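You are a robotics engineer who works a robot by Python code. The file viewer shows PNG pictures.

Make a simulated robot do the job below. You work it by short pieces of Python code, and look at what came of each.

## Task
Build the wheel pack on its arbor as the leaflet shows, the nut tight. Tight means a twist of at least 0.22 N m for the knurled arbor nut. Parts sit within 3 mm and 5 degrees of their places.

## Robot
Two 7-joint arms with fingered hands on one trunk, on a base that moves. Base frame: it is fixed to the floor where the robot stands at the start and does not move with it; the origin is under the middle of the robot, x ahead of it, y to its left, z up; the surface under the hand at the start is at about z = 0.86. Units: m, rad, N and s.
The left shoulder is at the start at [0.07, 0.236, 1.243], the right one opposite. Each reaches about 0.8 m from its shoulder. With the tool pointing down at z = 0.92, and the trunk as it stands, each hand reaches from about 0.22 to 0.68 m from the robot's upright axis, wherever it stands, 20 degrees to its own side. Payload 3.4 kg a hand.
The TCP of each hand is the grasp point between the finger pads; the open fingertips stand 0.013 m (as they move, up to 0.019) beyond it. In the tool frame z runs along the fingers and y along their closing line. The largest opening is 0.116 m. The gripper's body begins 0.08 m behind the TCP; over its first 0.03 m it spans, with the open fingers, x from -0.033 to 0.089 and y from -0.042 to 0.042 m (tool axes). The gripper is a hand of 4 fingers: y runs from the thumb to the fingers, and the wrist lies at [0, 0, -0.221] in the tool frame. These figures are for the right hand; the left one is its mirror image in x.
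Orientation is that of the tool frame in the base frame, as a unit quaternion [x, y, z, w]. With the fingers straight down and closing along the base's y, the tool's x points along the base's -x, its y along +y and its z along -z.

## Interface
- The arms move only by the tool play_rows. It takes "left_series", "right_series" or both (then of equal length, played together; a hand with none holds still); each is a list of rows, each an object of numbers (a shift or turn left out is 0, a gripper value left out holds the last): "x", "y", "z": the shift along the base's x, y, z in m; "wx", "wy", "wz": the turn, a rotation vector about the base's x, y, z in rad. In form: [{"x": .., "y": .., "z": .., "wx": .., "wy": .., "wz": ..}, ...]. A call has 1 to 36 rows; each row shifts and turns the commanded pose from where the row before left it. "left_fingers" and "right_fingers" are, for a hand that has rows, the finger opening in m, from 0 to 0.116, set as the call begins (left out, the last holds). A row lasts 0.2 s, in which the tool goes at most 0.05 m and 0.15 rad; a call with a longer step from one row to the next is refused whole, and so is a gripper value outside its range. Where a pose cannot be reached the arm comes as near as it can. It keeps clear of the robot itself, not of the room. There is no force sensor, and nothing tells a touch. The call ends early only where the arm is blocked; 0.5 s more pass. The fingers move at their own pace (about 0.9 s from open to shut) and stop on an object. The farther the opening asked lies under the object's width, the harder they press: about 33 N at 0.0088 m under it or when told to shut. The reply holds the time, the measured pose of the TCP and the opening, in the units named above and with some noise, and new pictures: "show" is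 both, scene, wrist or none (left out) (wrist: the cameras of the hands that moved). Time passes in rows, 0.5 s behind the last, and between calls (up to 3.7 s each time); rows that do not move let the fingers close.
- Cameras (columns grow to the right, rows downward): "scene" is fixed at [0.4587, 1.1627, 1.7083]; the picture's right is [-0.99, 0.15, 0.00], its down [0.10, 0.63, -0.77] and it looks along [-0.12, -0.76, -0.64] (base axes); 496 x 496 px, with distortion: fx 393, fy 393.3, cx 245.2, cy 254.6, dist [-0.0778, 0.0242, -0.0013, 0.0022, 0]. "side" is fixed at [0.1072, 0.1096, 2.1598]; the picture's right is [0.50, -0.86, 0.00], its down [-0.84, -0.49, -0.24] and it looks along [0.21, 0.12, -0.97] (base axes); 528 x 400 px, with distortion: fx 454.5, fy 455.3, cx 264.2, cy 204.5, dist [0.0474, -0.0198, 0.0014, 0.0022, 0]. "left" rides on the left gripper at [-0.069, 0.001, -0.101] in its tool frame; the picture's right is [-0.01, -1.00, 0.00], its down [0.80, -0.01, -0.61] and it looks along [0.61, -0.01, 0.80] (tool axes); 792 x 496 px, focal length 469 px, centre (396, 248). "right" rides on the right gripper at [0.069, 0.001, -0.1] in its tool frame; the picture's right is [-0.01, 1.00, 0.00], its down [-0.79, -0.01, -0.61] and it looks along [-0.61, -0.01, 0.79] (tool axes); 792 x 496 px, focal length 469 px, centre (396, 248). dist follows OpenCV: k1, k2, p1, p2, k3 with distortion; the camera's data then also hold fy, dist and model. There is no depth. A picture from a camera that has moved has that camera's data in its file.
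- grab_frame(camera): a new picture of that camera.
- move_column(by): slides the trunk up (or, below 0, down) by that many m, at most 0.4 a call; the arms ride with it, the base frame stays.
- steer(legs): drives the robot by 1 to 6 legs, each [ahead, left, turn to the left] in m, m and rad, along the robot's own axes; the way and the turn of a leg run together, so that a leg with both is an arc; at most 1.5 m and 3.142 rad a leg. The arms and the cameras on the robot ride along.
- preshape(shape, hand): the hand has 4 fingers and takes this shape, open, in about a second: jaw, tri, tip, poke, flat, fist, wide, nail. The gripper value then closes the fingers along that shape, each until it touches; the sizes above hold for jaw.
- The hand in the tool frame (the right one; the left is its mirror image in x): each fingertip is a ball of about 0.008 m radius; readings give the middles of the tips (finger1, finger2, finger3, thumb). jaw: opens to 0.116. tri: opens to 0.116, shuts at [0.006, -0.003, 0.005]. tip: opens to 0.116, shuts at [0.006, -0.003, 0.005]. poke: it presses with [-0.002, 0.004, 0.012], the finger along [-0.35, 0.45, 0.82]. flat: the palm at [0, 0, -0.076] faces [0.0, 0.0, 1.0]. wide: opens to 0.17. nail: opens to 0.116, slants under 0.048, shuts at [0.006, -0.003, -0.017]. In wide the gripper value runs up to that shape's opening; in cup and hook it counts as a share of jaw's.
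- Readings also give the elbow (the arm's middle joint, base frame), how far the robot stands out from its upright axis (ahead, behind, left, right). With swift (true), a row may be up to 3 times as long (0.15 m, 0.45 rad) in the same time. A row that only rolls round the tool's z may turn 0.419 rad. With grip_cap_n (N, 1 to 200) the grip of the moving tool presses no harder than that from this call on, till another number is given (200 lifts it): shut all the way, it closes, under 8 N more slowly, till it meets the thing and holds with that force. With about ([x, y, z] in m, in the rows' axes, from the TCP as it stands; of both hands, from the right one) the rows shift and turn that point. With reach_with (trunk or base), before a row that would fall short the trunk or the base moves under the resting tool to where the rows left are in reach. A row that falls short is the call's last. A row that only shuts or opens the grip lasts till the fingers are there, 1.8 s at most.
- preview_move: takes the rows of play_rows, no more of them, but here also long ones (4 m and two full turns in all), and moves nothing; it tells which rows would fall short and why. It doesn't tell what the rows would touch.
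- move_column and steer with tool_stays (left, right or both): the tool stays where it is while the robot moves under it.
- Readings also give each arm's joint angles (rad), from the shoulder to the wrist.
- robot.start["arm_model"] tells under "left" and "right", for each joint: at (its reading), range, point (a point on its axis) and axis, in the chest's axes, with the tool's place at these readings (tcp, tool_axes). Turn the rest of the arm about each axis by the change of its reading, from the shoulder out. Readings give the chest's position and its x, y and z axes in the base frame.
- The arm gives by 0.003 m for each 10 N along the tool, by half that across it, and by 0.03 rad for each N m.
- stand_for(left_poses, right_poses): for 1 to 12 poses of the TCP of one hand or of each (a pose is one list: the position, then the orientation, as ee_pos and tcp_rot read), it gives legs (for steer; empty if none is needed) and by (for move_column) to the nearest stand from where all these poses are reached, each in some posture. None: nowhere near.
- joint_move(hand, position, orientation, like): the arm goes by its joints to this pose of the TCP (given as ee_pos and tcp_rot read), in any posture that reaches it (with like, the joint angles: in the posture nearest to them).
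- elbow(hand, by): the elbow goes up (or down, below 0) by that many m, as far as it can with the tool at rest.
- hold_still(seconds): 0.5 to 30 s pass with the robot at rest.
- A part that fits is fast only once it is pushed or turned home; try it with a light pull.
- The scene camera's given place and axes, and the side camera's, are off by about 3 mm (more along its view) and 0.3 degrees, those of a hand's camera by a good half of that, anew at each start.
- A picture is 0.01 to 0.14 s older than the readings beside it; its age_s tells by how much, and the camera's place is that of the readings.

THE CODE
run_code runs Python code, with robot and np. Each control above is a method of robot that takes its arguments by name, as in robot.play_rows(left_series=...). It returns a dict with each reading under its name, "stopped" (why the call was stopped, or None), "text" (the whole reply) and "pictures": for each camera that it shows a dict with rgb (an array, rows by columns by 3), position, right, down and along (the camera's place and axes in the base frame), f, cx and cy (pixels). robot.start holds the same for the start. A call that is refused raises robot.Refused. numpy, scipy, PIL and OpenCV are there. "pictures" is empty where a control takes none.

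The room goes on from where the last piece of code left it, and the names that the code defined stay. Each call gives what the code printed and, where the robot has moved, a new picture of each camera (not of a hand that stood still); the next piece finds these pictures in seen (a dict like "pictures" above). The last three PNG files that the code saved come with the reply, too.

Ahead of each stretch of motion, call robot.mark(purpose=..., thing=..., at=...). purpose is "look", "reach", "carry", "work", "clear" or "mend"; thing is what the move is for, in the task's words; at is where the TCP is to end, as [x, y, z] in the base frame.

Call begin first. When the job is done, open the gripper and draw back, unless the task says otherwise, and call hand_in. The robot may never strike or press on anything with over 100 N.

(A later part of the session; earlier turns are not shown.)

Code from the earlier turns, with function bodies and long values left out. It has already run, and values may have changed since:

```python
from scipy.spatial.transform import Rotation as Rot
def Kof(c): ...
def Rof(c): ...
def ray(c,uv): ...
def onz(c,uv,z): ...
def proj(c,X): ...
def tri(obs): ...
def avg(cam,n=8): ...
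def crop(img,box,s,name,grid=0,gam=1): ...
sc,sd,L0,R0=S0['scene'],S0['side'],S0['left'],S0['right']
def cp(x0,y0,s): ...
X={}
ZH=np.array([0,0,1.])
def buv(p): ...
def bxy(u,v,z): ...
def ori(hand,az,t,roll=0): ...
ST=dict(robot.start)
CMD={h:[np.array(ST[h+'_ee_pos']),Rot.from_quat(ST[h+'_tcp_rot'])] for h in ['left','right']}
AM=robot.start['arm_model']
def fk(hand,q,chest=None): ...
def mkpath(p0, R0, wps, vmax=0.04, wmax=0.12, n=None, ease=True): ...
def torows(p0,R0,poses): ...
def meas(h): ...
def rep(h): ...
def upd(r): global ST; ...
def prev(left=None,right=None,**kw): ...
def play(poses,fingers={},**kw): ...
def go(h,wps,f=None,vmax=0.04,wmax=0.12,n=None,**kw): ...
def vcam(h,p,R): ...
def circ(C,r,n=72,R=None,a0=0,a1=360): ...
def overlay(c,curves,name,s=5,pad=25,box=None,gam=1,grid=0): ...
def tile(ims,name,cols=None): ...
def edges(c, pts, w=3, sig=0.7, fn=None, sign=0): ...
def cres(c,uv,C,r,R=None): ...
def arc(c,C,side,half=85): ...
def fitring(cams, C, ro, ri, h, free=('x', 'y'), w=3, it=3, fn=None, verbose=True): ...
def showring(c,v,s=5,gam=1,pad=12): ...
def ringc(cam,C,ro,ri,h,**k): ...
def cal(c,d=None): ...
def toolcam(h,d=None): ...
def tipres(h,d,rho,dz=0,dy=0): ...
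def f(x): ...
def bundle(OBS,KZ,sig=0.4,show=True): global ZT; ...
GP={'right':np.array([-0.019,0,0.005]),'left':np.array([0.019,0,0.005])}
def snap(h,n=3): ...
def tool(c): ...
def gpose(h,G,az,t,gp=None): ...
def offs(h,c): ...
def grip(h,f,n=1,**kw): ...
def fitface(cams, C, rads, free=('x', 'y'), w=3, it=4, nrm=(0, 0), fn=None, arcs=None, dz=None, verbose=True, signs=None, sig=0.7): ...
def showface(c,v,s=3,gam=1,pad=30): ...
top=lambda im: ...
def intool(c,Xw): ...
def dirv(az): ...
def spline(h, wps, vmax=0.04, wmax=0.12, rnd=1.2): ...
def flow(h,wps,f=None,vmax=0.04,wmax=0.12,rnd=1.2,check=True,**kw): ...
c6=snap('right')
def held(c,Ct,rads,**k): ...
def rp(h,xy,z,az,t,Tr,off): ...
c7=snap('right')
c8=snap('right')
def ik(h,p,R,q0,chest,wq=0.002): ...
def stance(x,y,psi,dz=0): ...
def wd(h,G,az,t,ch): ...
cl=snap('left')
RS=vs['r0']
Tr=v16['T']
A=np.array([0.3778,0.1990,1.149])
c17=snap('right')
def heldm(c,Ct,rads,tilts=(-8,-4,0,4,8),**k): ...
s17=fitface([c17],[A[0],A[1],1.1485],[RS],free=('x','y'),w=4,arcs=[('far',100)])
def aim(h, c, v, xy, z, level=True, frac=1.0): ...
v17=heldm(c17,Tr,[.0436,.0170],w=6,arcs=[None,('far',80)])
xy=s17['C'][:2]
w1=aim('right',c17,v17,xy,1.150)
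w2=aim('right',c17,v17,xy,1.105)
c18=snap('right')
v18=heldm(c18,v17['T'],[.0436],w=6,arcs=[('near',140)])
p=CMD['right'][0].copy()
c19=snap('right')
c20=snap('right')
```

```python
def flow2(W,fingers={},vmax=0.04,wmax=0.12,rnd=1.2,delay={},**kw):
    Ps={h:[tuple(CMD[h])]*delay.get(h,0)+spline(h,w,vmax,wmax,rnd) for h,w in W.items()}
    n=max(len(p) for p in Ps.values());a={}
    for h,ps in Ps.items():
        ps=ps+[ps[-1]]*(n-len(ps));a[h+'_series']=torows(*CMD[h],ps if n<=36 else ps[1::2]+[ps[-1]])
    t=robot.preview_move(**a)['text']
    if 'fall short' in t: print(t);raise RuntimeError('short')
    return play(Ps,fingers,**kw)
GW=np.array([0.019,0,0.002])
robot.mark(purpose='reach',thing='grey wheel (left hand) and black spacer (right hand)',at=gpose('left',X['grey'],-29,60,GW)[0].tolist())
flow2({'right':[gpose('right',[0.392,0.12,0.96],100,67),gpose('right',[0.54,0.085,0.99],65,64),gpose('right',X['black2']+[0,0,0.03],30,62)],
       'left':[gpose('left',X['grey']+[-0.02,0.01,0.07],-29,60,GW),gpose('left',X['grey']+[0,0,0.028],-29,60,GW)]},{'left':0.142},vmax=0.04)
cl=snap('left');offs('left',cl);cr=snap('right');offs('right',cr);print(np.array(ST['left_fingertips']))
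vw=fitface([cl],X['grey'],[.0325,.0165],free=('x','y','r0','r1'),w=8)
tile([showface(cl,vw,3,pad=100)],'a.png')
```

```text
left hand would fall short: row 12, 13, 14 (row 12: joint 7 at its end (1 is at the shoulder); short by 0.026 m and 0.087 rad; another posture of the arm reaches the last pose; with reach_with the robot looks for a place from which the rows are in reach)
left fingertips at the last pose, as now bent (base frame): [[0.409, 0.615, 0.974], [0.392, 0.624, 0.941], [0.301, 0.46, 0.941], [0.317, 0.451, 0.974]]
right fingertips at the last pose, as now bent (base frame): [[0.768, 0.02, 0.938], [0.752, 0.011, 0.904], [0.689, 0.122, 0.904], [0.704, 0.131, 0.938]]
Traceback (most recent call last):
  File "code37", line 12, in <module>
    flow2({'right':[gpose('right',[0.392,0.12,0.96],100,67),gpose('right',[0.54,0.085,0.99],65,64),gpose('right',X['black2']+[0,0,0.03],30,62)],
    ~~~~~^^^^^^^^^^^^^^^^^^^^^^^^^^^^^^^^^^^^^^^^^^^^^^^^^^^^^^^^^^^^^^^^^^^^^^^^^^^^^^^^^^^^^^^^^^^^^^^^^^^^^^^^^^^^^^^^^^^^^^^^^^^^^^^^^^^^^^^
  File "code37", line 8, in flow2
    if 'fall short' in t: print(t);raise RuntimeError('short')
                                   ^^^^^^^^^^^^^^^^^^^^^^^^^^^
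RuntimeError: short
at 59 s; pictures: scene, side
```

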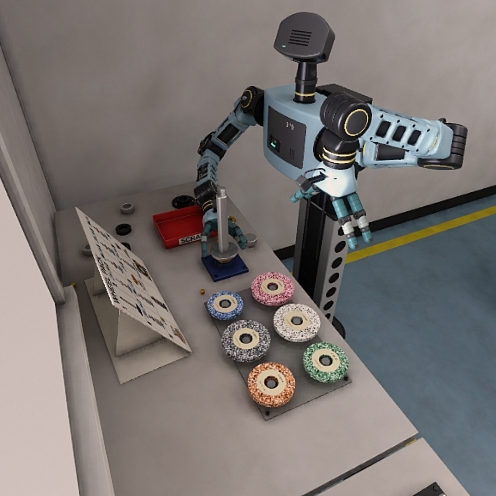

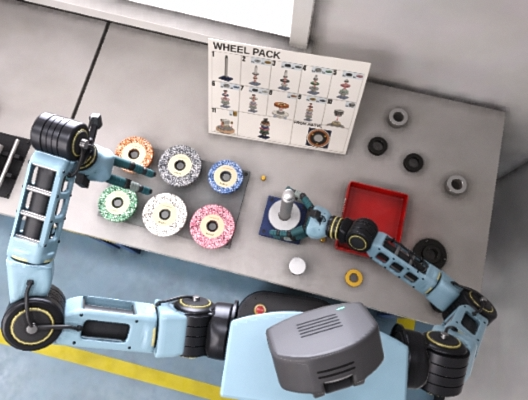

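```python
def chestnow(): return (np.array(ST['chest position']),np.array(ST['chest axes']).T)
def postures(h,pose,ch=None,n=25,seed=0):
    ch=ch or chestnow();lo,hi=np.array(AM[h]['range']).T;rng=np.random.default_rng(seed);out=[]
    for i in range(n):
        q,e=ik(h,*pose,rng.uniform(lo,hi),ch,wq=1e-5)
        if e<1e-3:out.append((q,fk(h,q,ch)[2][3]))
    out.sort(key=lambda o:o[1][2]);return out
for nm,pose in [('grey',gpose('left',X['grey'],-29,60,GW)),('arbor top',gpose('left',[A[0],A[1],1.17],-60,60,GW)),('arbor low',gpose('left',[A[0],A[1],0.94],-60,60,GW))]:
    print(nm)
    for q,e in postures('left',pose):print(np.round(q,2),np.round(e,2))
```

```text
grey
[ 0.16  0.48  0.51  1.33  1.37 -1.55  0.18] [0.03 0.37 1.02]
[ 0.1   0.58  0.41  1.33  1.5  -1.45  0.19] [0.01 0.38 1.03]
[ 0.09  0.6   0.39  1.33 -1.61  1.43 -2.95] [0.01 0.39 1.03]
[ 0.09  0.61  0.37  1.33 -1.59  1.42 -2.95] [0.01 0.39 1.03]
[ 0.07  0.64  0.35  1.33  1.59 -1.39  0.19] [0.   0.39 1.03]
[ 0.05  0.69  0.3   1.33 -1.49  1.34 -2.95] [-0.01  0.4   1.04]
[ 0.05  0.7   0.29  1.33 -1.48  1.34 -2.95] [-0.01  0.4   1.04]
[ 0.04  0.72  0.27  1.33  1.69 -1.32  0.19] [-0.01  0.4   1.05]
[-0.01  1.02 -0.05  1.33  2.11 -1.06  0.09] [-0.04  0.44  1.1 ]
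[ 0.36  1.33 -0.81  1.33 -0.43  0.85  2.95] [-0.03  0.48  1.17]
[ 0.46  1.35 -0.94  1.33 -0.38  0.84  2.92] [-0.03  0.48  1.18]
[ 1.5   1.35 -2.22  1.33  0.08  0.81  2.65] [0.   0.49 1.22]
[ 1.58  0.22  2.32  1.33 -1.14 -1.71 -1.01] [0.24 0.39 1.23]
[ 1.71  1.3  -2.51  1.33  0.23  0.82  2.57] [0.01 0.49 1.23]
[ 1.7   0.35  2.48  1.33 -1.35 -1.56 -1.06] [0.22 0.42 1.25]
arbor top
[ 0.51  0.32 -0.01  2.26  1.5  -1.81  1.21] [0.14 0.36 1.03]
[ 0.53  0.53 -0.09  2.26  1.62 -1.61  1.21] [0.11 0.4  1.05]
[ 0.53  0.55 -0.1   2.26  1.63 -1.59  1.21] [0.1  0.4  1.06]
[ 0.54  0.64 -0.14  2.26 -1.46  1.51 -1.94] [0.09 0.42 1.07]
[ 0.55  0.68 -0.15  2.26 -1.44  1.48 -1.94] [0.09 0.43 1.08]
[ 0.56  0.73 -0.18  2.26  1.73 -1.43  1.19] [0.08 0.44 1.08]
[ 0.61  0.88 -0.27  2.26 -1.32  1.29 -1.98] [0.06 0.46 1.11]
[ 0.65  0.96 -0.33  2.26 -1.27  1.22 -2.  ] [0.06 0.47 1.13]
[ 1.    1.23 -0.77  2.26 -1.04  0.96 -2.13] [0.03 0.49 1.2 ]
[ 1.07  1.25 -0.84  2.26 -1.01  0.93 -2.15] [0.03 0.49 1.21]
[-1.1   1.83  1.26  2.26  2.42 -0.74  0.77] [0.01 0.49 1.28]
[-0.85  1.86  1.    2.26  2.53 -0.7   0.69] [0.01 0.49 1.3 ]
[-0.6   1.93  0.72  2.26 -0.45  0.65 -2.58] [0.01 0.48 1.33]
[-0.21  2.36  0.21  2.26 -2.74 -0.64 -0.17] [0.02 0.42 1.43]
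[-0.21  2.37  0.2   2.26  0.42  0.64  2.95] [0.02 0.42 1.44]
arbor low
[-0.09  0.32 -0.06  2.08  1.29 -1.47  0.5 ] [-0.    0.3   0.98]
[-0.07  0.48 -0.15  2.08 -1.75  1.33 -2.61] [-0.01  0.34  1.  ]
[-0.06  0.55 -0.19  2.08  1.43 -1.27  0.54] [-0.01  0.35  1.01]
[-0.05  0.59 -0.21  2.08  1.45 -1.23  0.55] [-0.01  0.36  1.01]
[-0.02  0.68 -0.27  2.08 -1.63  1.15 -2.59] [-0.02  0.38  1.03]
[ 0.07  0.85 -0.43  2.08  1.63 -0.98  0.55] [-0.01  0.42  1.06]
[ 0.11  0.91 -0.49  2.08 -1.47  0.92 -2.59] [-0.01  0.43  1.07]
[ 0.24  1.02 -0.67  2.08  1.78 -0.8   0.52] [-0.    0.45  1.1 ]
[ 0.57  1.16 -1.06  2.08 -1.17  0.62 -2.7 ] [0.01 0.47 1.14]
[ 0.83  1.19 -1.36  2.08 -1.03  0.53 -2.78] [0.02 0.48 1.16]
[ 1.69  1.09 -2.32  2.08 -0.22  0.33  2.86] [0.07 0.49 1.24]
[ 1.85  1.   -2.52  2.08  0.18  0.33  2.52] [0.09 0.48 1.27]
[-1.1   2.38  0.34  2.08  0.87  0.46  1.96] [0.14 0.46 1.31]
[-1.08  2.42  0.3   2.08 -2.19 -0.49 -1.24] [0.15 0.45 1.32]
at 59 s; pictures: none, as the robot has not moved
```

```python
pose=gpose('left',X['grey']+[-0.03,0.017,0.12],-29,60,GW)
q1,e=ik('left',*pose,np.array([0.1,0.75,0.3,1.5,1.7,-1.35,0.3]),chestnow());print(q1,e)
q0=np.array(ST['left_joint angles'])
for s in np.linspace(0,1,9):
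    t_,M,pts=fk('left',q0+(q1-q0)*s,chestnow());print(np.round(t_,2),np.round(pts[5],2),np.round(pts[3],2))
robot.mark(purpose='reach',thing='grey wheel',at=gpose('left',X['grey'],-29,60,GW)[0].tolist())
try:
    r=upd(robot.joint_move(hand='left',position=pose[0].tolist(),orientation=pose[1].as_quat().tolist(),like=q1.tolist()));print(r['text'])
    CMD['left']=list(pose);rep('left')
except robot.Refused as e: print('refused',e)
```

```text
[-0.0012  0.8493  0.4823  1.531   1.7549 -1.4806  0.4389] 7.98607576473392e-06
[0.19 0.53 1.25] [0.19 0.53 1.47] [-0.08  0.44  1.36]
[0.31 0.47 1.27] [0.2  0.55 1.44] [-0.07  0.46  1.33]
[0.38 0.45 1.36] [0.2  0.57 1.42] [-0.06  0.48  1.29]
[0.4  0.52 1.45] [0.2  0.59 1.38] [-0.05  0.48  1.25]
[0.39 0.64 1.46] [0.2  0.61 1.34] [-0.05  0.48  1.22]
[0.38 0.74 1.36] [0.2  0.62 1.3 ] [-0.04  0.48  1.18]
[0.37 0.75 1.21] [0.19 0.63 1.26] [-0.04  0.47  1.14]
[0.37 0.67 1.09] [0.18 0.64 1.21] [-0.03  0.45  1.11]
[0.34 0.55 1.04] [0.17 0.64 1.15] [-0.03  0.43  1.07]
t: 63.9
left_ee_pos: [0.3364, 0.5491, 1.0415]
left_tcp_rot: [0.218, 0.838, -0.128, 0.483]
left_grip_width: 0.17
left_shape: wide
left_fingertips: [[-0.0192, 0.0948, -0.0131], [0.0184, 0.0949, -0.0131], [0.0187, -0.0943, -0.0132], [-0.0189, -0.0935, -0.0133]]
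left_joint angles: [0.0, 0.84, 0.497, 1.545, 1.745, -1.497, 0.45]
left_elbow: [-0.0309, 0.4241, 1.0713]
right_ee_pos: [0.3781, 0.201, 0.9424]
right_tcp_rot: [0.531, 0.632, 0.365, -0.43]
right_grip_width: 0.1129
right_shape: jaw
right_fingertips: [[0.0187, 0.064, 0.005], [-0.0197, 0.0645, 0.0053], [-0.02, -0.064, 0.0048], [0.0188, -0.0641, 0.0052]]
right_joint angles: [0.471, 0.644, -1.114, 1.965, 1.241, -0.45, 0.981]
right_elbow: [0.3714, -0.3032, 1.0402]
trunk travel left (down, up): [-0.75, 0.19]
robot x, y, heading: [0.0491, -0.031, 0.389]
stands out: [0.566, 0.263, 0.633, 0.449]
chest position: [0.0541, -0.0232, 1.2441]
chest axes: [[0.9244, 0.3813, -0.0018], [-0.3813, 0.9244, -0.0012], [0.0012, 0.0018, 1.0]]
left pos [0.3364 0.5491 1.0415] err mm [-0.3 -0.  -0.4] rot err deg [-0.19  0.13 -0.29] grip 0.17 q [ 0.    0.84  0.5   1.54  1.74 -1.5   0.45] elbow [-0.0309, 0.4241, 1.0713]
at 64 s; pictures: scene, left, side
```

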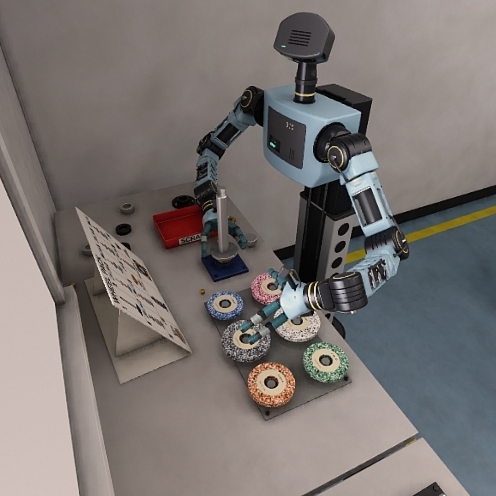

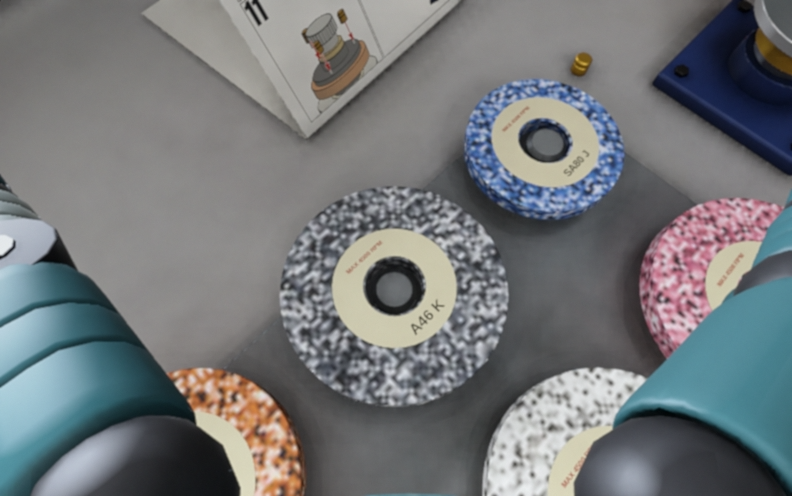

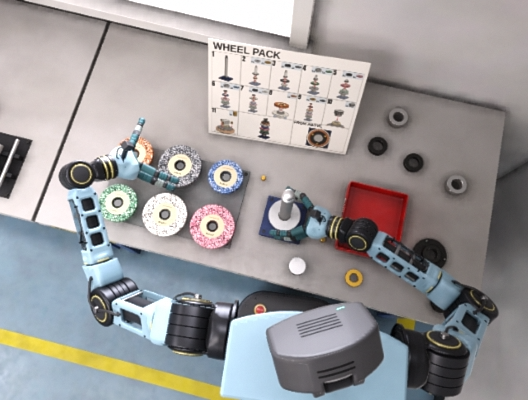

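```python
cl=snap('left');offs('left',cl);cl0=cl
def creamfn(c,C):
    uv=proj(c,circ(C,0.024,40));uv=uv[(uv[:,0]>0)&(uv[:,0]<791)&(uv[:,1]>0)&(uv[:,1]<495)]
    col=np.median(c['rgb'][uv[:,1].astype(int),uv[:,0].astype(int)].astype(float),0)
    def fn(im):
        d=im-col;ch=d-d.mean(-1,keepdims=True);return np.exp(-(np.linalg.norm(ch,axis=-1)/18)**2-(d.mean(-1)/45)**2)*100
    return fn
def labelview(c,C):
    o=dict(c);o['rgb']=creamfn(c,C)(c['rgb'].astype(float))[...,None];return o
LAB={}
for k,cams in [('grey',[cl,c8,c17,c18]),('blue',[cl]),('white',[c8,c17,c18,cal(L0)]),('green',[c6,c7,cal(L0)]),('orange',[c6,c7]),('pink',[cal(L0)])]:
    print(k,end=' ')
    LAB[k]=fitface([labelview(c_,X[k]) for c_ in cams],X[k],[.0335,.0172],free=('x','y','z','r0','r1') if len(cams)>1 else ('x','y','r0','r1'),w=5)
ims=[]
for k,c_ in [('grey',c18),('grey',cl),('white',c18),('green',c7),('orange',c7),('blue',cl)]:
    v=fitface([labelview(c_,X[k])],LAB[k]['C'],[LAB[k]['r0'],LAB[k]['r1']],w=4,verbose=False);ro={'grey':.0625,'white':.0625,'green':.055,'orange':.055,'blue':.05}[k]
    ims.append(overlay(c_,[circ(v['C'],ro)]+[circ(v['C']-ZH*h_,ro,20,None,*arc(c_,v['C'],'near',50)) for h_ in(0.013,0.016,0.02)]+v['curves'](c_),None,4 if c_ is not cl else 2.4,pad=8))
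tile(ims,'a.png',3)
```

```text
left true-cmd mm [ 1.7 -1.2 -0.7] deg [-0.13  0.17  0.01]
grey [0.3597 0.5351 0.906 ] tilt deg [0. 0.] {'r0': 0.0338, 'r1': 0.0172} res 0.42 480
blue [0.4005 0.4046 0.9025] tilt deg [0. 0.] {'r0': 0.0334, 'r1': 0.0175} res 0.24 120
white [0.215  0.4944 0.9018] tilt deg [0. 0.] {'r0': 0.0342, 'r1': 0.017} res 0.25 480
green [0.1761 0.6291 0.9031] tilt deg [0. 0.] {'r0': 0.034, 'r1': 0.0172} res 0.26 360
orange [0.3184 0.6852 0.8964] tilt deg [0. 0.] {'r0': 0.0346, 'r1': 0.0177} res 0.25 240
pink [0.254  0.3599 0.9064] tilt deg [0. 0.] {'r0': 0.0338, 'r1': 0.0172} res 0.02 120
at 64 s; pictures: a.png
```

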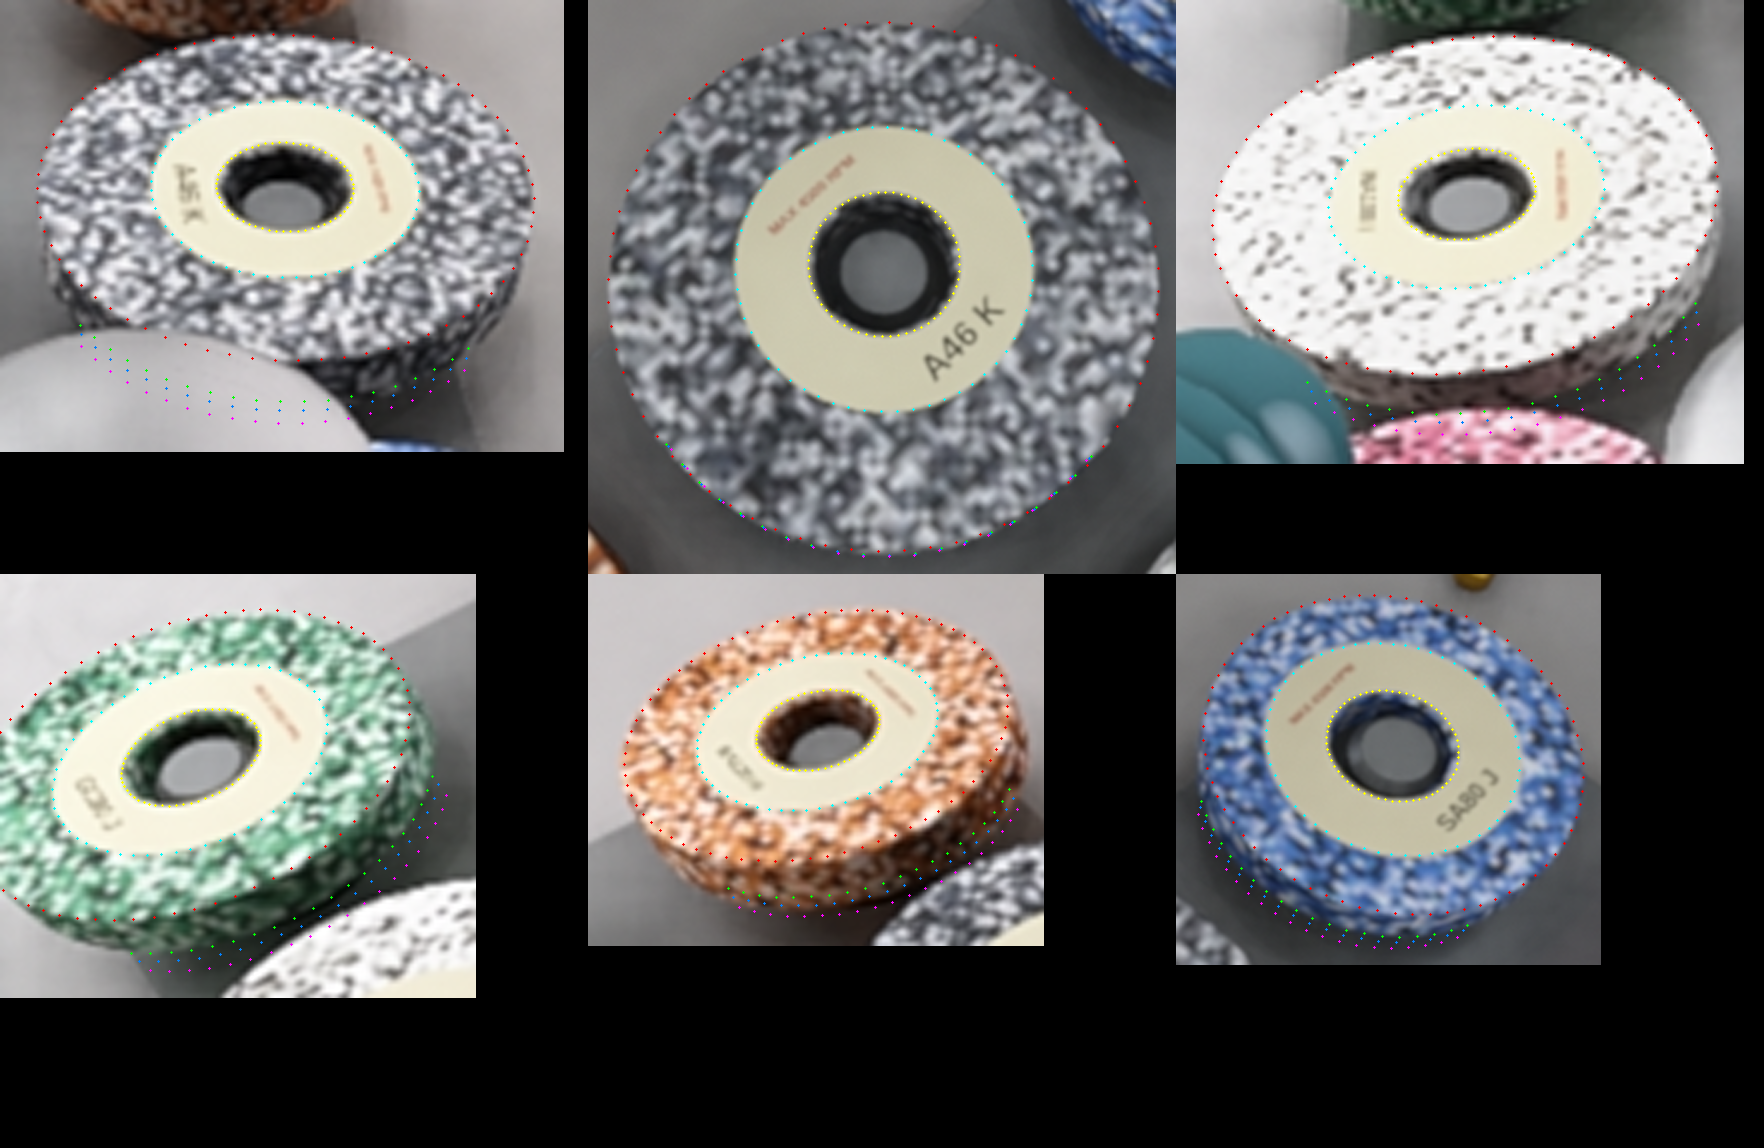

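```python
def wheel(c,C,free=('x','y','z'),w=6,**k): return fitface([labelview(c,C)],C,[.034,.0172],free=free,w=w,**k)
vw=wheel(cl,LAB['grey']['C'])
robot.mark(purpose='reach',thing='grey wheel (left hand) and black spacer (right hand)',at=gpose('left',X['grey'],-29,60,GW)[0].tolist())
flow2({'right':[gpose('right',[0.392,0.12,0.96],100,67),gpose('right',[0.54,0.085,0.99],65,64),gpose('right',X['black2']+[0,0,0.03],30,62)],
       'left':[gpose('left',[0.3597,0.5351,0.930],-29,60,GW)]},{'left':0.14,'right':0.078},vmax=0.04)
cl=snap('left');offs('left',cl);cr=snap('right');offs('right',cr);print(np.array(ST['left_fingertips']))
vw=wheel(cl,vw['C'])
tile([showface(cl,vw,3,pad=100)],'a.png')
```

```text
[0.3611 0.5354 0.9056] tilt deg [0. 0.] {} res 0.23 120
right pos [0.7244 0.0683 0.9207] err mm [ 1.6 -0.6 -1.7] rot err deg [-0.2  -0.    0.04] grip 0.0779 q [ 0.36  0.38 -0.51  1.57  0.02 -0.71  2.11] elbow [0.3489, -0.2545, 1.0067]
left pos [0.3655 0.5314 0.9475] err mm [-1.   0.1  0. ] rot err deg [ 0.02 -0.02 -0.02] grip 0.1394 q [ 0.02  0.71  0.35  1.43  1.65 -1.37  0.28] elbow [-0.0107, 0.4016, 1.041]
left true-cmd mm [ 0.4 -2.  -0.6] deg [ 0.18 -0.03  0.15]
right true-cmd mm [ 0.5 -0.6 -1.3] deg [-0.18  0.01  0.19]
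[[-0.0194  0.078  -0.0034]
 [ 0.0191  0.0778 -0.0033]
 [ 0.0192 -0.0785 -0.0019]
 [-0.0189 -0.0779 -0.0032]]
[0.3608 0.5351 0.9051] tilt deg [0. 0.] {} res 0.25 120
at 67 s; pictures: scene, right, left, side, a.png
```

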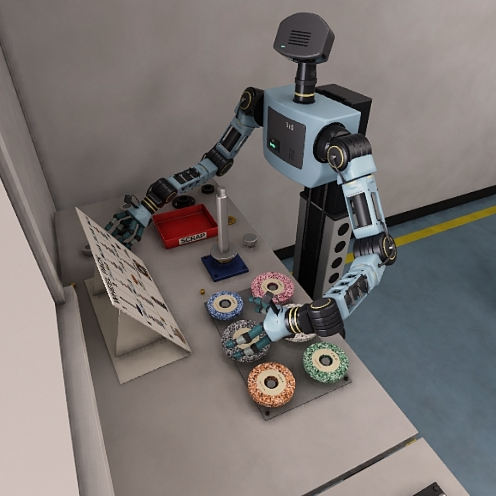

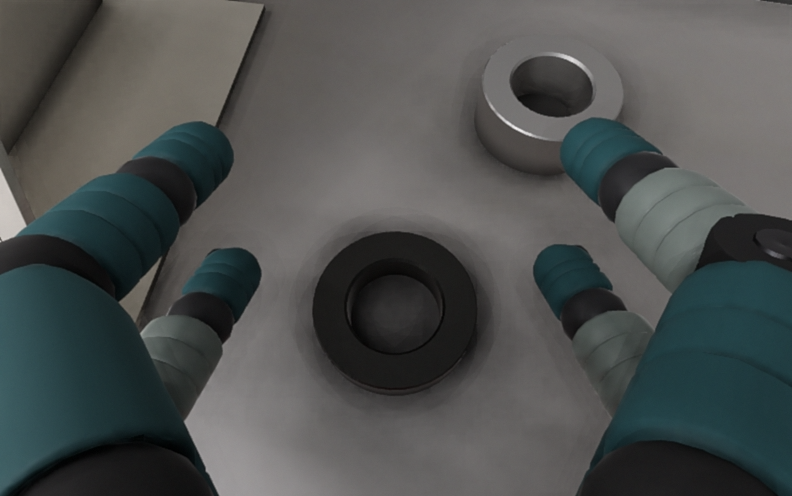

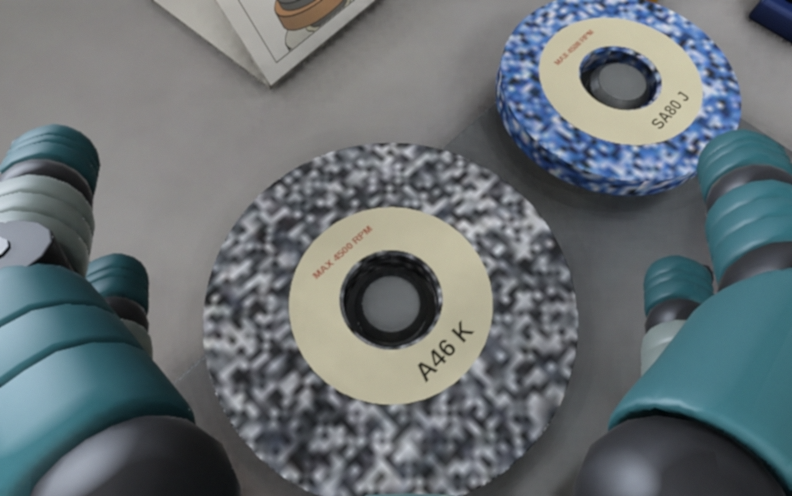

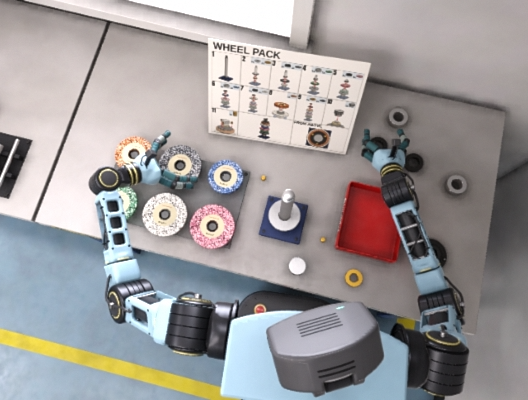

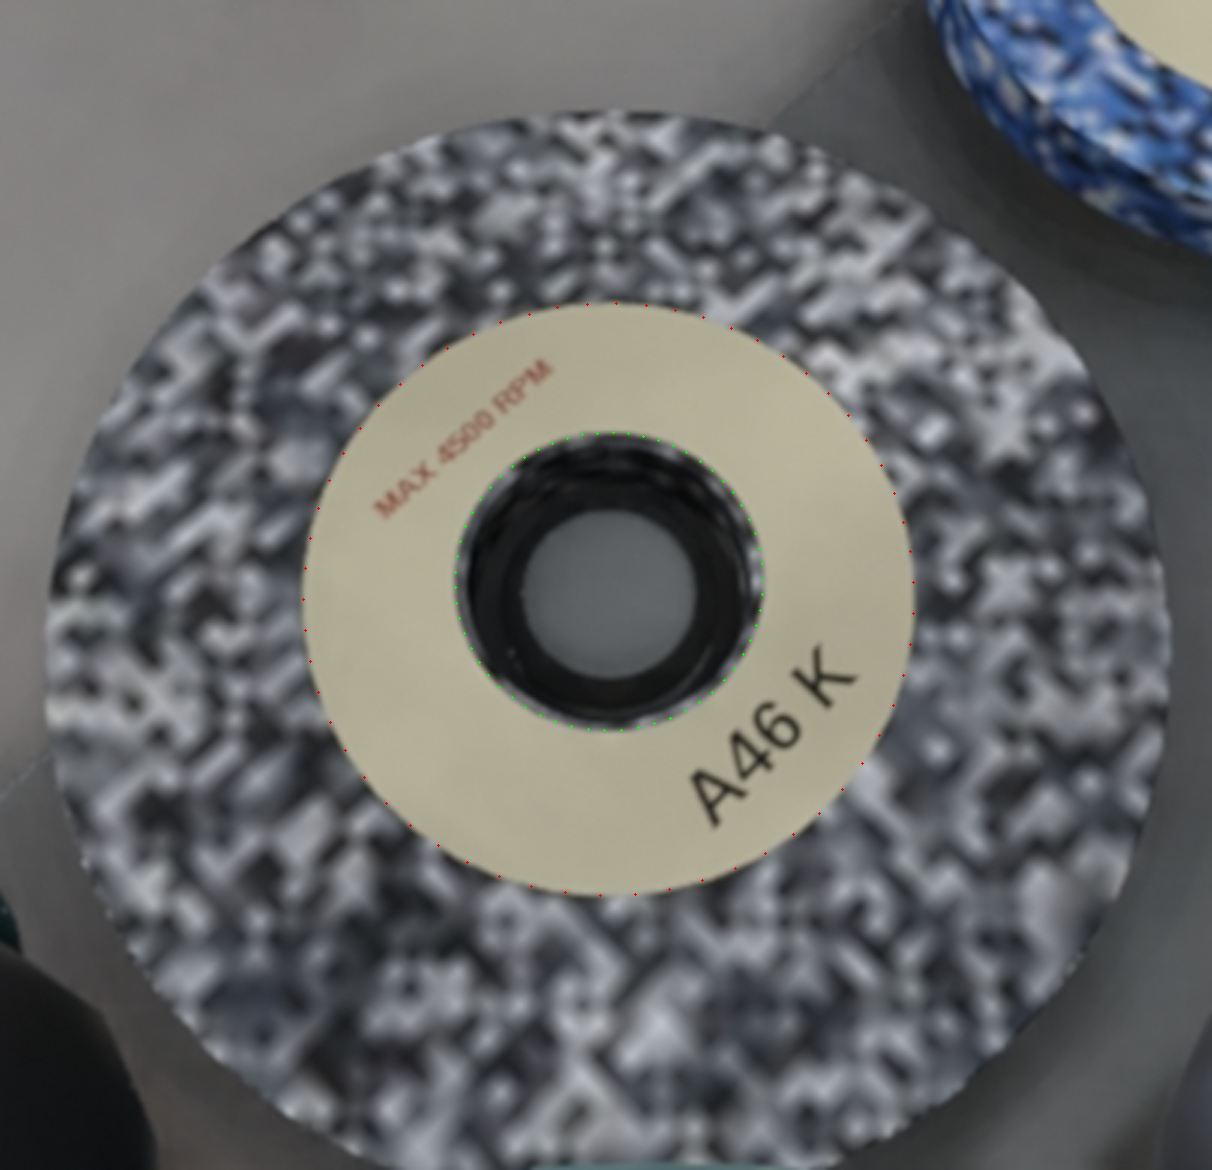

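```python
GW=np.array([0.019,0,0.003])
def down_to(h,c,C,depth,gp):
    p,R=tool(c);return (CMD[h][0]+(C-[0,0,depth])-(p+R.apply(gp)),CMD[h][1])
def rel(c,C,gp):
    p,R=tool(c);d=C-(p+R.apply(gp));y=R.apply([0,1,0]);fw=R.apply([0,0,1])*[1,1,0];fw/=np.linalg.norm(fw)+1e-9
    print('part rel. to pinch: fwd %.1f  y %.1f  up %.1f mm'%(d@fw*1e3,d@y*1e3,d[2]*1e3))
gam=lambda im:(im.mean(-1)/255)**0.5*255
vb=fitface([cr],X['black2'],[.0276,.0162],free=('x','y','z'),w=6,arcs=[('far',100),('near',80)],fn=gam)
vb2=fitface([cr],vb['C'],[.0276,.028],dz=[0,.011],free=('x','y','z','d1'),w=3,arcs=[('far',100),('near',60)],fn=gam)
tile([showface(cr,vb,4,gam=0.5),showface(cr,vb2,4,gam=0.5)],'a.png')
```

```text
[0.718  0.0661 0.8762] tilt deg [0. 0.] {} res 0.12 120
[0.718  0.0661 0.8761] tilt deg [0. 0.] {'d1': 0.012} res 0.03 120
at 67 s; pictures: a.png
```

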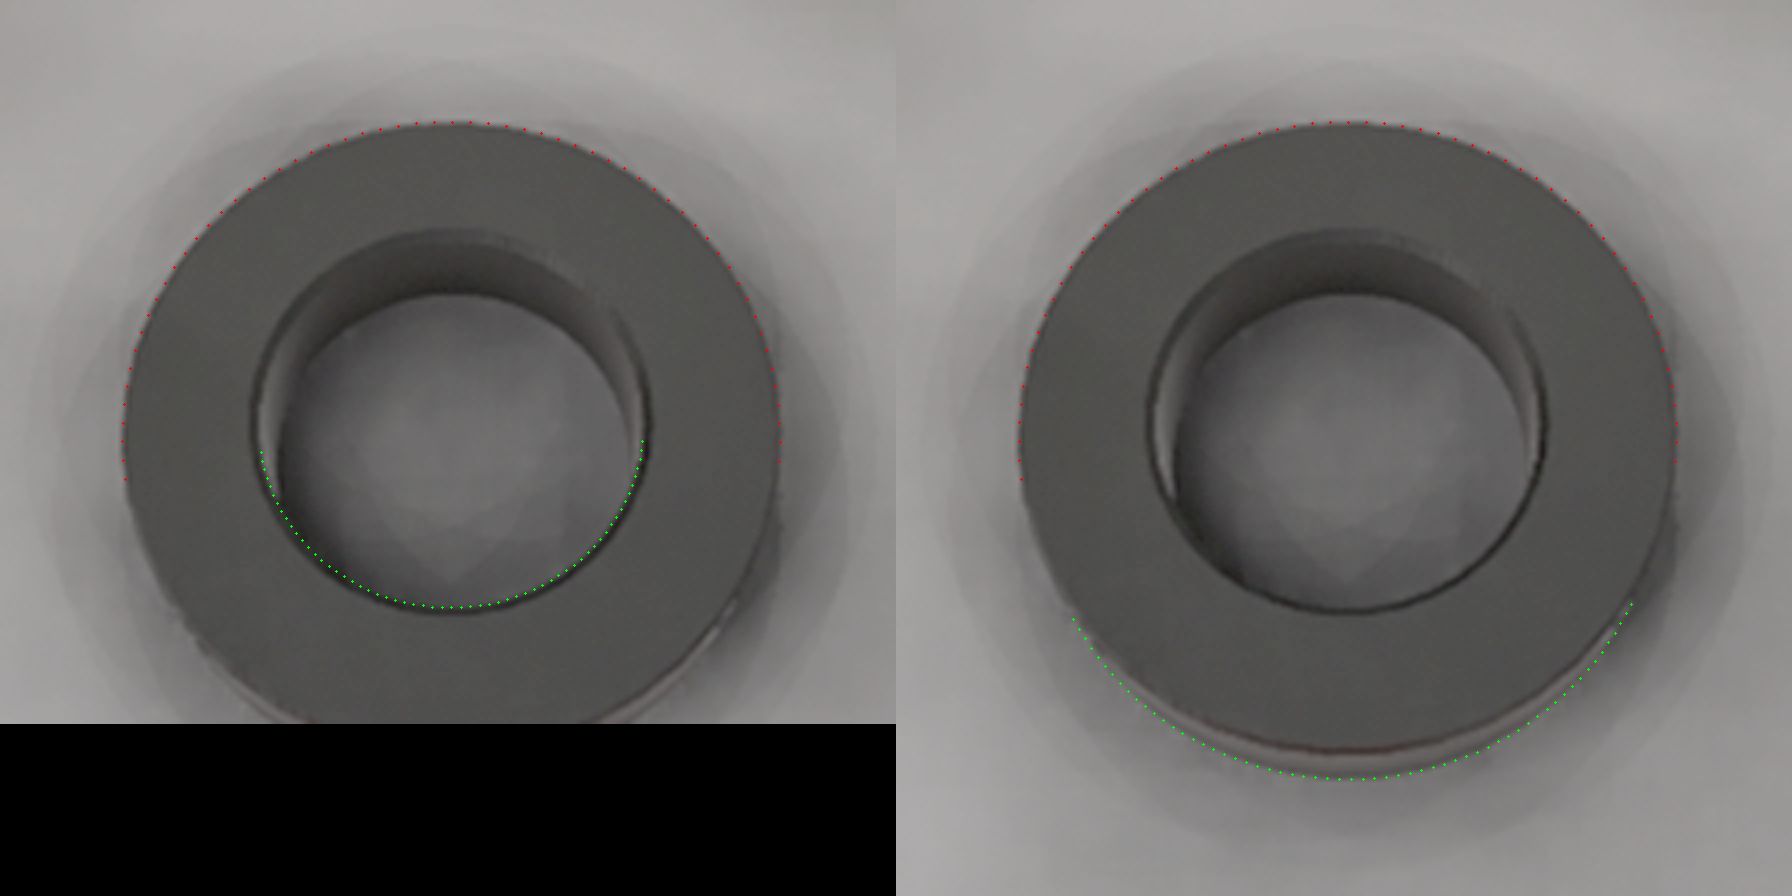

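```python
def black(c,C,free=('x','y','z'),w=6,**k): return fitface([c],C,[.028,.0162],free=free,w=w,arcs=[('far',100),('near',80)],fn=gam,**k)
vb=black(cr,vb['C'])
play({'left':mkpath(*CMD['left'],[down_to('left',cl,vw['C'],0.008,GW)],vmax=0.014),'right':mkpath(*CMD['right'],[down_to('right',cr,vb['C'],0.0065,GP['right'])],vmax=0.014)})
cl=snap('left');offs('left',cl);cr=snap('right');offs('right',cr);print(np.array(ST['left_fingertips']))
vw=wheel(cl,vw['C']);rel(cl,vw['C'],GW);vb=black(cr,vb['C']);rel(cr,vb['C'],GP['right'])
```

```text
[0.7183 0.0663 0.8746] tilt deg [0. 0.] {} res 0.05 120
left pos [0.366  0.5339 0.9164] err mm [-0.5  0.2  0.7] rot err deg [ 0.02 -0.02 -0.02] grip 0.1394 q [ 0.04  0.68  0.32  1.34  1.64 -1.35  0.18] elbow [-0.0078, 0.3996, 1.0375]
right pos [0.7245 0.0681 0.8886] err mm [ 2.8 -1.1  0.1] rot err deg [-0.16 -0.15  0.05] grip 0.0779 q [ 0.34  0.34 -0.51  1.48 -0.04 -0.62  2.12] elbow [0.34, -0.2487, 1.0026]
left true-cmd mm [ 1.1 -2.2 -0.8] deg [ 0.11 -0.1   0.16]
right true-cmd mm [1.  0.3 0.4] deg [-0.26 -0.11  0.17]
[[-0.0194  0.078  -0.0034]
 [ 0.0191  0.0778 -0.0033]
 [ 0.0192 -0.0785 -0.0019]
 [-0.0189 -0.0779 -0.0032]]
[0.3613 0.5348 0.9048] tilt deg [0. 0.] {} res 0.28 120
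part rel. to pinch: fwd -0.3  y -0.2  up 7.9 mm
[0.7176 0.0676 0.8745] tilt deg [0. 0.] {} res 0.08 118
part rel. to pinch: fwd -0.9  y -1.0  up 4.7 mm
at 69 s; pictures: scene, right, left, side
```

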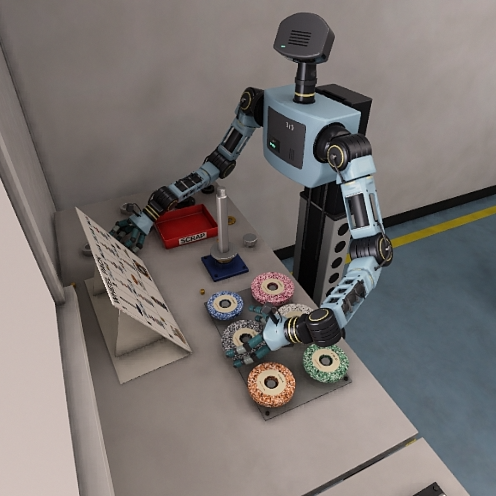

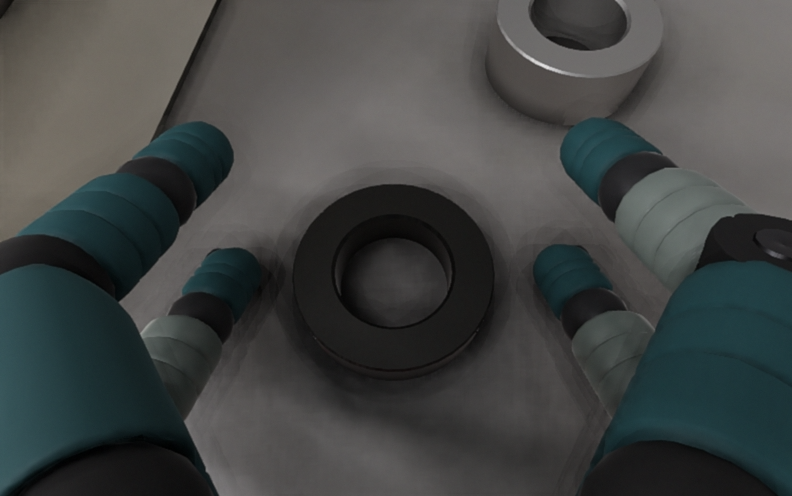

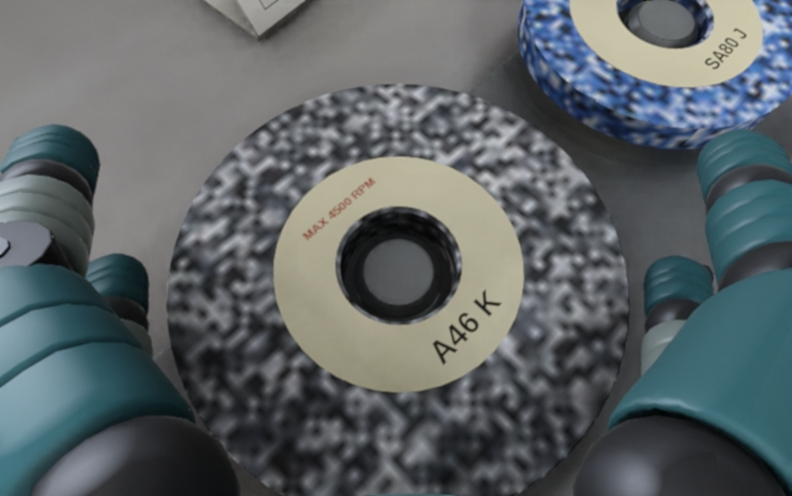

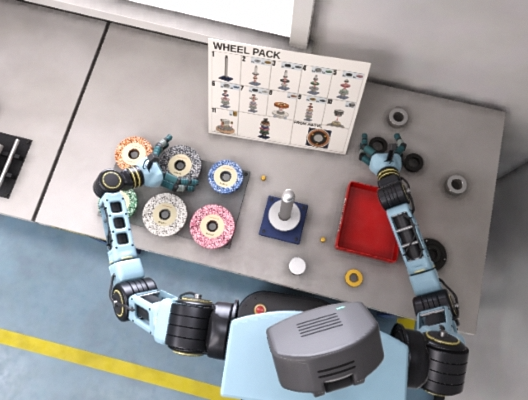

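```python
play({'left':[tuple(CMD['left'])]*4,'right':[(CMD['right'][0]+[-0.0007,0,-0.0015],CMD['right'][1])]*4},{'left':0.10,'right':0.036})
print(np.array(ST['left_fingertips']),np.array(ST['right_fingertips']))
cl=snap('left');cr=snap('right');vw=wheel(cl,vw['C']);rel(cl,vw['C'],GW);vb=black(cr,vb['C']);rel(cr,vb['C'],GP['right'])
Tw=intool(cl,vw['C']);Tb=intool(cr,vb['C'])
robot.mark(purpose='carry',thing='grey wheel (left hand) and black spacer (right hand)',at=gpose('left',[A[0],A[1],0.937],-60,60,GW)[0].tolist())
play({h:mkpath(*CMD[h],[(CMD[h][0]+[0,0,0.035],None)],vmax=0.01) for h in CMD})
print(np.array(ST['left_fingertips']),np.array(ST['right_fingertips']))
cl=snap('left');cr=snap('right')
def heldwheel(c,T_,w=7,**k):
    p,R=tool(c);return heldm(labelview(c,p+R.apply(T_)),T_,[.034,.0172],w=w,**k)
vw=heldwheel(cl,Tw);vb=heldm(cr,Tb,[.028,.0162],w=6,arcs=[('far',100),('near',80)],fn=gam)
tile([showface(cl,vw,3),showface(cr,vb,3,gam=0.6,pad=60)],'a.png')
```

```text
left pos [0.3649 0.5338 0.9175] err mm [-1.6  0.1  1.8] rot err deg [ 0.14  0.21 -0.12] grip 0.1003 q [ 0.04  0.68  0.32  1.34  1.64 -1.35  0.19] elbow [-0.0073, 0.3993, 1.0354]
right pos [0.723  0.0682 0.8882] err mm [ 2.  -1.   1.2] rot err deg [-0.12 -0.08 -0.07] grip 0.0326 q [ 0.33  0.34 -0.51  1.48 -0.04 -0.61  2.12] elbow [0.34, -0.2466, 1.0041]
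[[-0.019   0.0383  0.0086]
 [ 0.0194  0.069   0.0007]
 [ 0.0189 -0.068   0.0021]
 [-0.0191 -0.0497  0.0067]] [[ 0.0193  0.0027 -0.0038]
 [-0.0189  0.0324  0.0052]
 [-0.0191 -0.0327  0.0051]
 [ 0.0189 -0.0108 -0.0006]]
[0.3613 0.534  0.905 ] tilt deg [0. 0.] {} res 0.24 120
part rel. to pinch: fwd 1.3  y 0.1  up 6.1 mm
[0.7187 0.0656 0.8733] tilt deg [0. 0.] {} res 0.58 120
part rel. to pinch: fwd -0.4  y -0.7  up 5.4 mm
left pos [0.3654 0.5336 0.9495] err mm [-1.1 -0.1 -1.2] rot err deg [0.13 0.01 0.06] grip 0.1008 q [ 0.03  0.71  0.35  1.42  1.65 -1.38  0.27] elbow [-0.0147, 0.4037, 1.0429]
right pos [0.7221 0.0682 0.9224] err mm [ 1.1 -1.   0.4] rot err deg [-0.3  -0.03 -0.02] grip 0.0387 q [ 0.35  0.38 -0.51  1.58  0.01 -0.72  2.11] elbow [0.3431, -0.2548, 1.0081]
[[-0.0184  0.0585  0.0058]
 [ 0.0184  0.0666  0.002 ]
 [ 0.0191 -0.0668  0.0019]
 [-0.0182 -0.0584  0.0044]] [[ 0.0185  0.0257  0.0053]
 [-0.0193  0.0319  0.0067]
 [-0.0191 -0.0318  0.0066]
 [ 0.0191 -0.0258  0.0052]]
held [0.3617 0.5348 0.9353] in tool [ 0.0139 -0.0004  0.0019] about tool y 0.7, other -0.4 res 0.24
held [0.7189 0.0663 0.9084] in tool [-0.0134  0.0002  0.0031] about tool y -1.0, other 0.1 res 0.12
at 72 s; pictures: scene, right, left, side, a.png
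```

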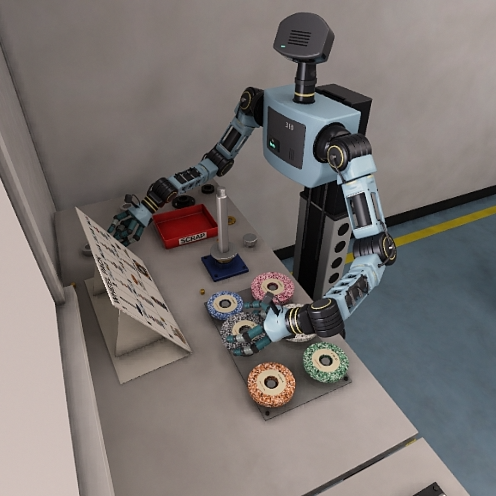

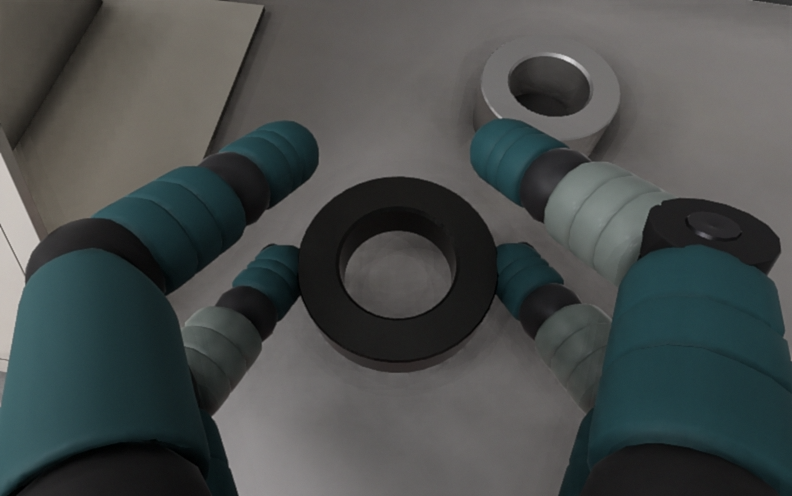

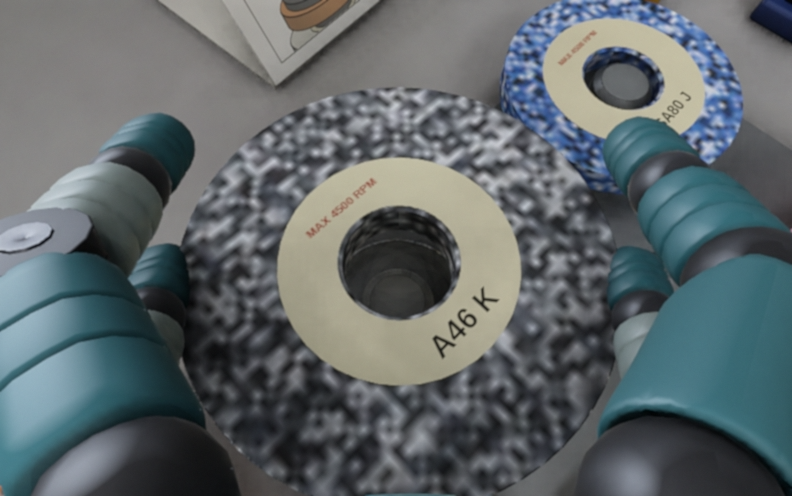

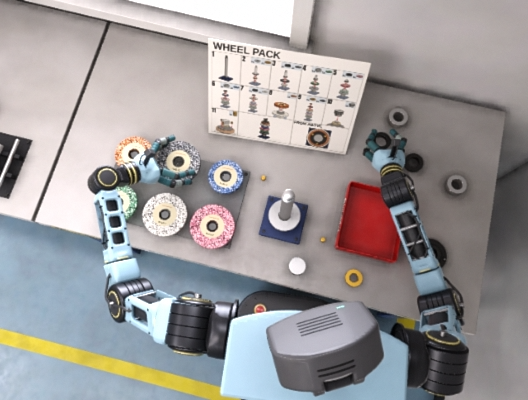

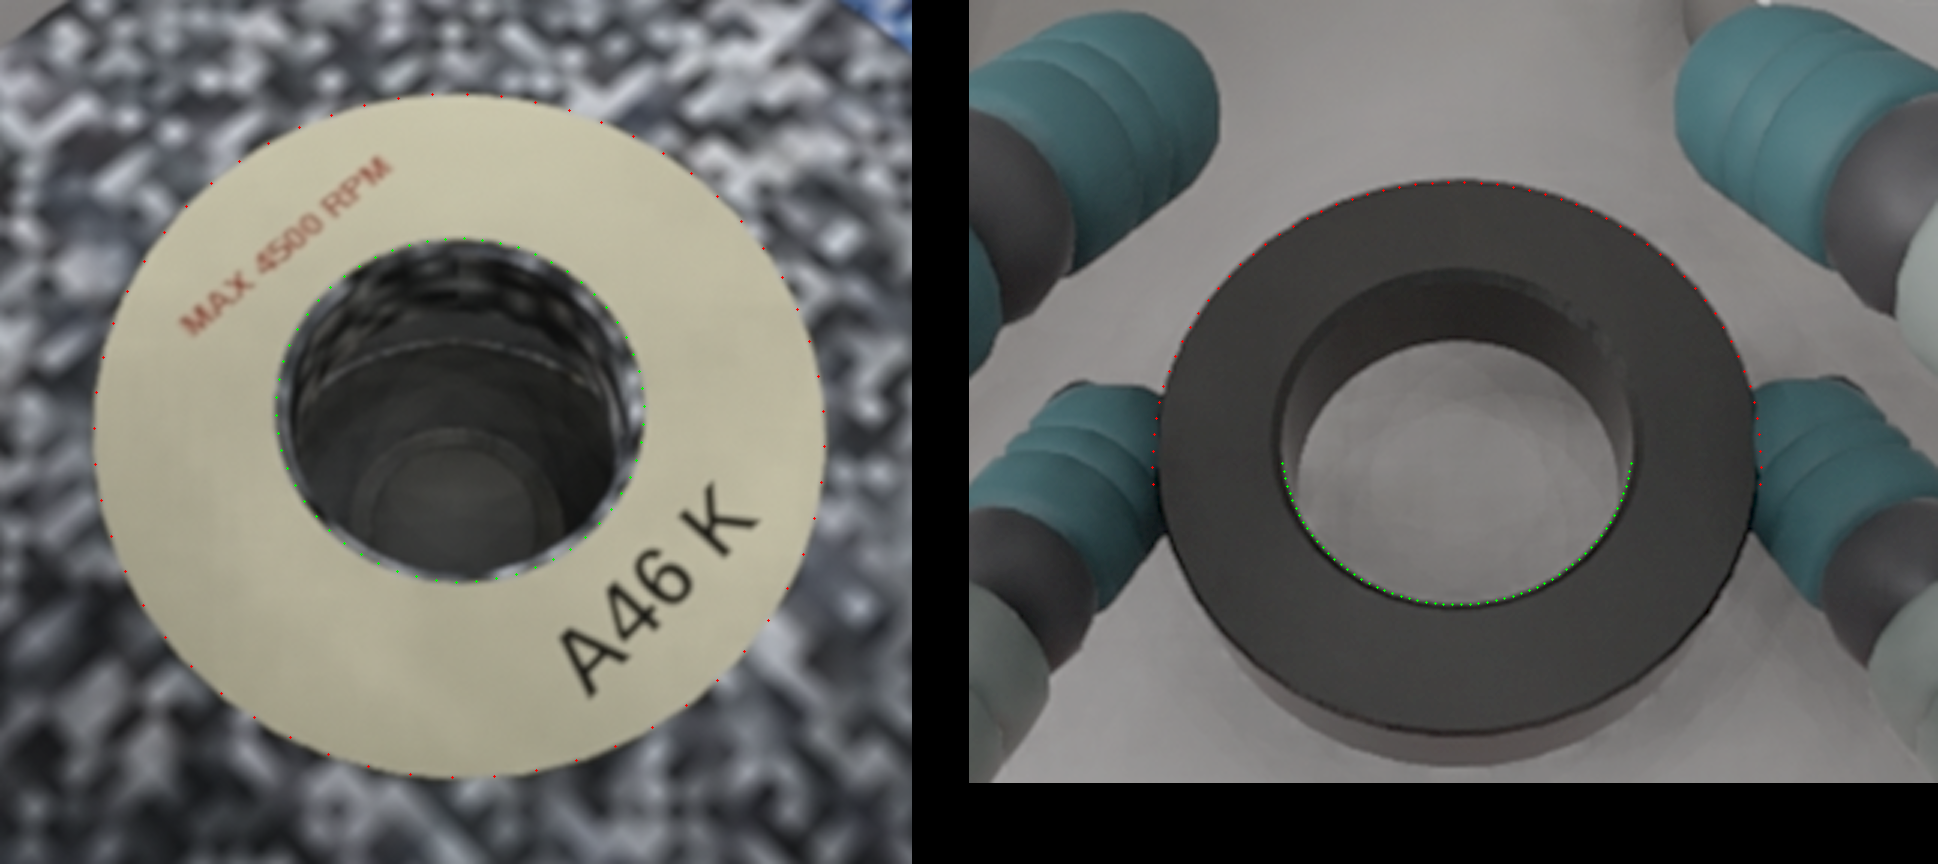

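```python
c_=snap('left');v_=heldwheel(c_,vw['T']);rel(c_,v_['C'],np.array([0.019,0,0.002]))
r=upd(robot.hold_still(seconds=0.8));print(ST['t'],np.array(ST['left_fingertips']))
c_=snap('left');v_=heldwheel(c_,vw['T']);rel(c_,v_['C'],np.array([0.019,0,0.002]))
tile([crop(c_,(110,220,230,340),6,None),crop(c_,(570,220,690,340),6,None)],'a.png')
```

```text
held [0.3617 0.5348 0.9353] in tool [ 0.0139 -0.0004  0.0019] about tool y 0.7, other -0.3 res 0.24
part rel. to pinch: fwd 2.4  y -0.4  up 4.5 mm
72.7 [[-0.0184  0.0585  0.0058]
 [ 0.0184  0.0666  0.002 ]
 [ 0.0191 -0.0668  0.0019]
 [-0.0182 -0.0584  0.0044]]
held [0.3618 0.5348 0.9352] in tool [ 0.014  -0.0004  0.002 ] about tool y 0.6, other -0.4 res 0.24
part rel. to pinch: fwd 2.6  y -0.4  up 4.3 mm
at 73 s; pictures: scene, side, a.png
```

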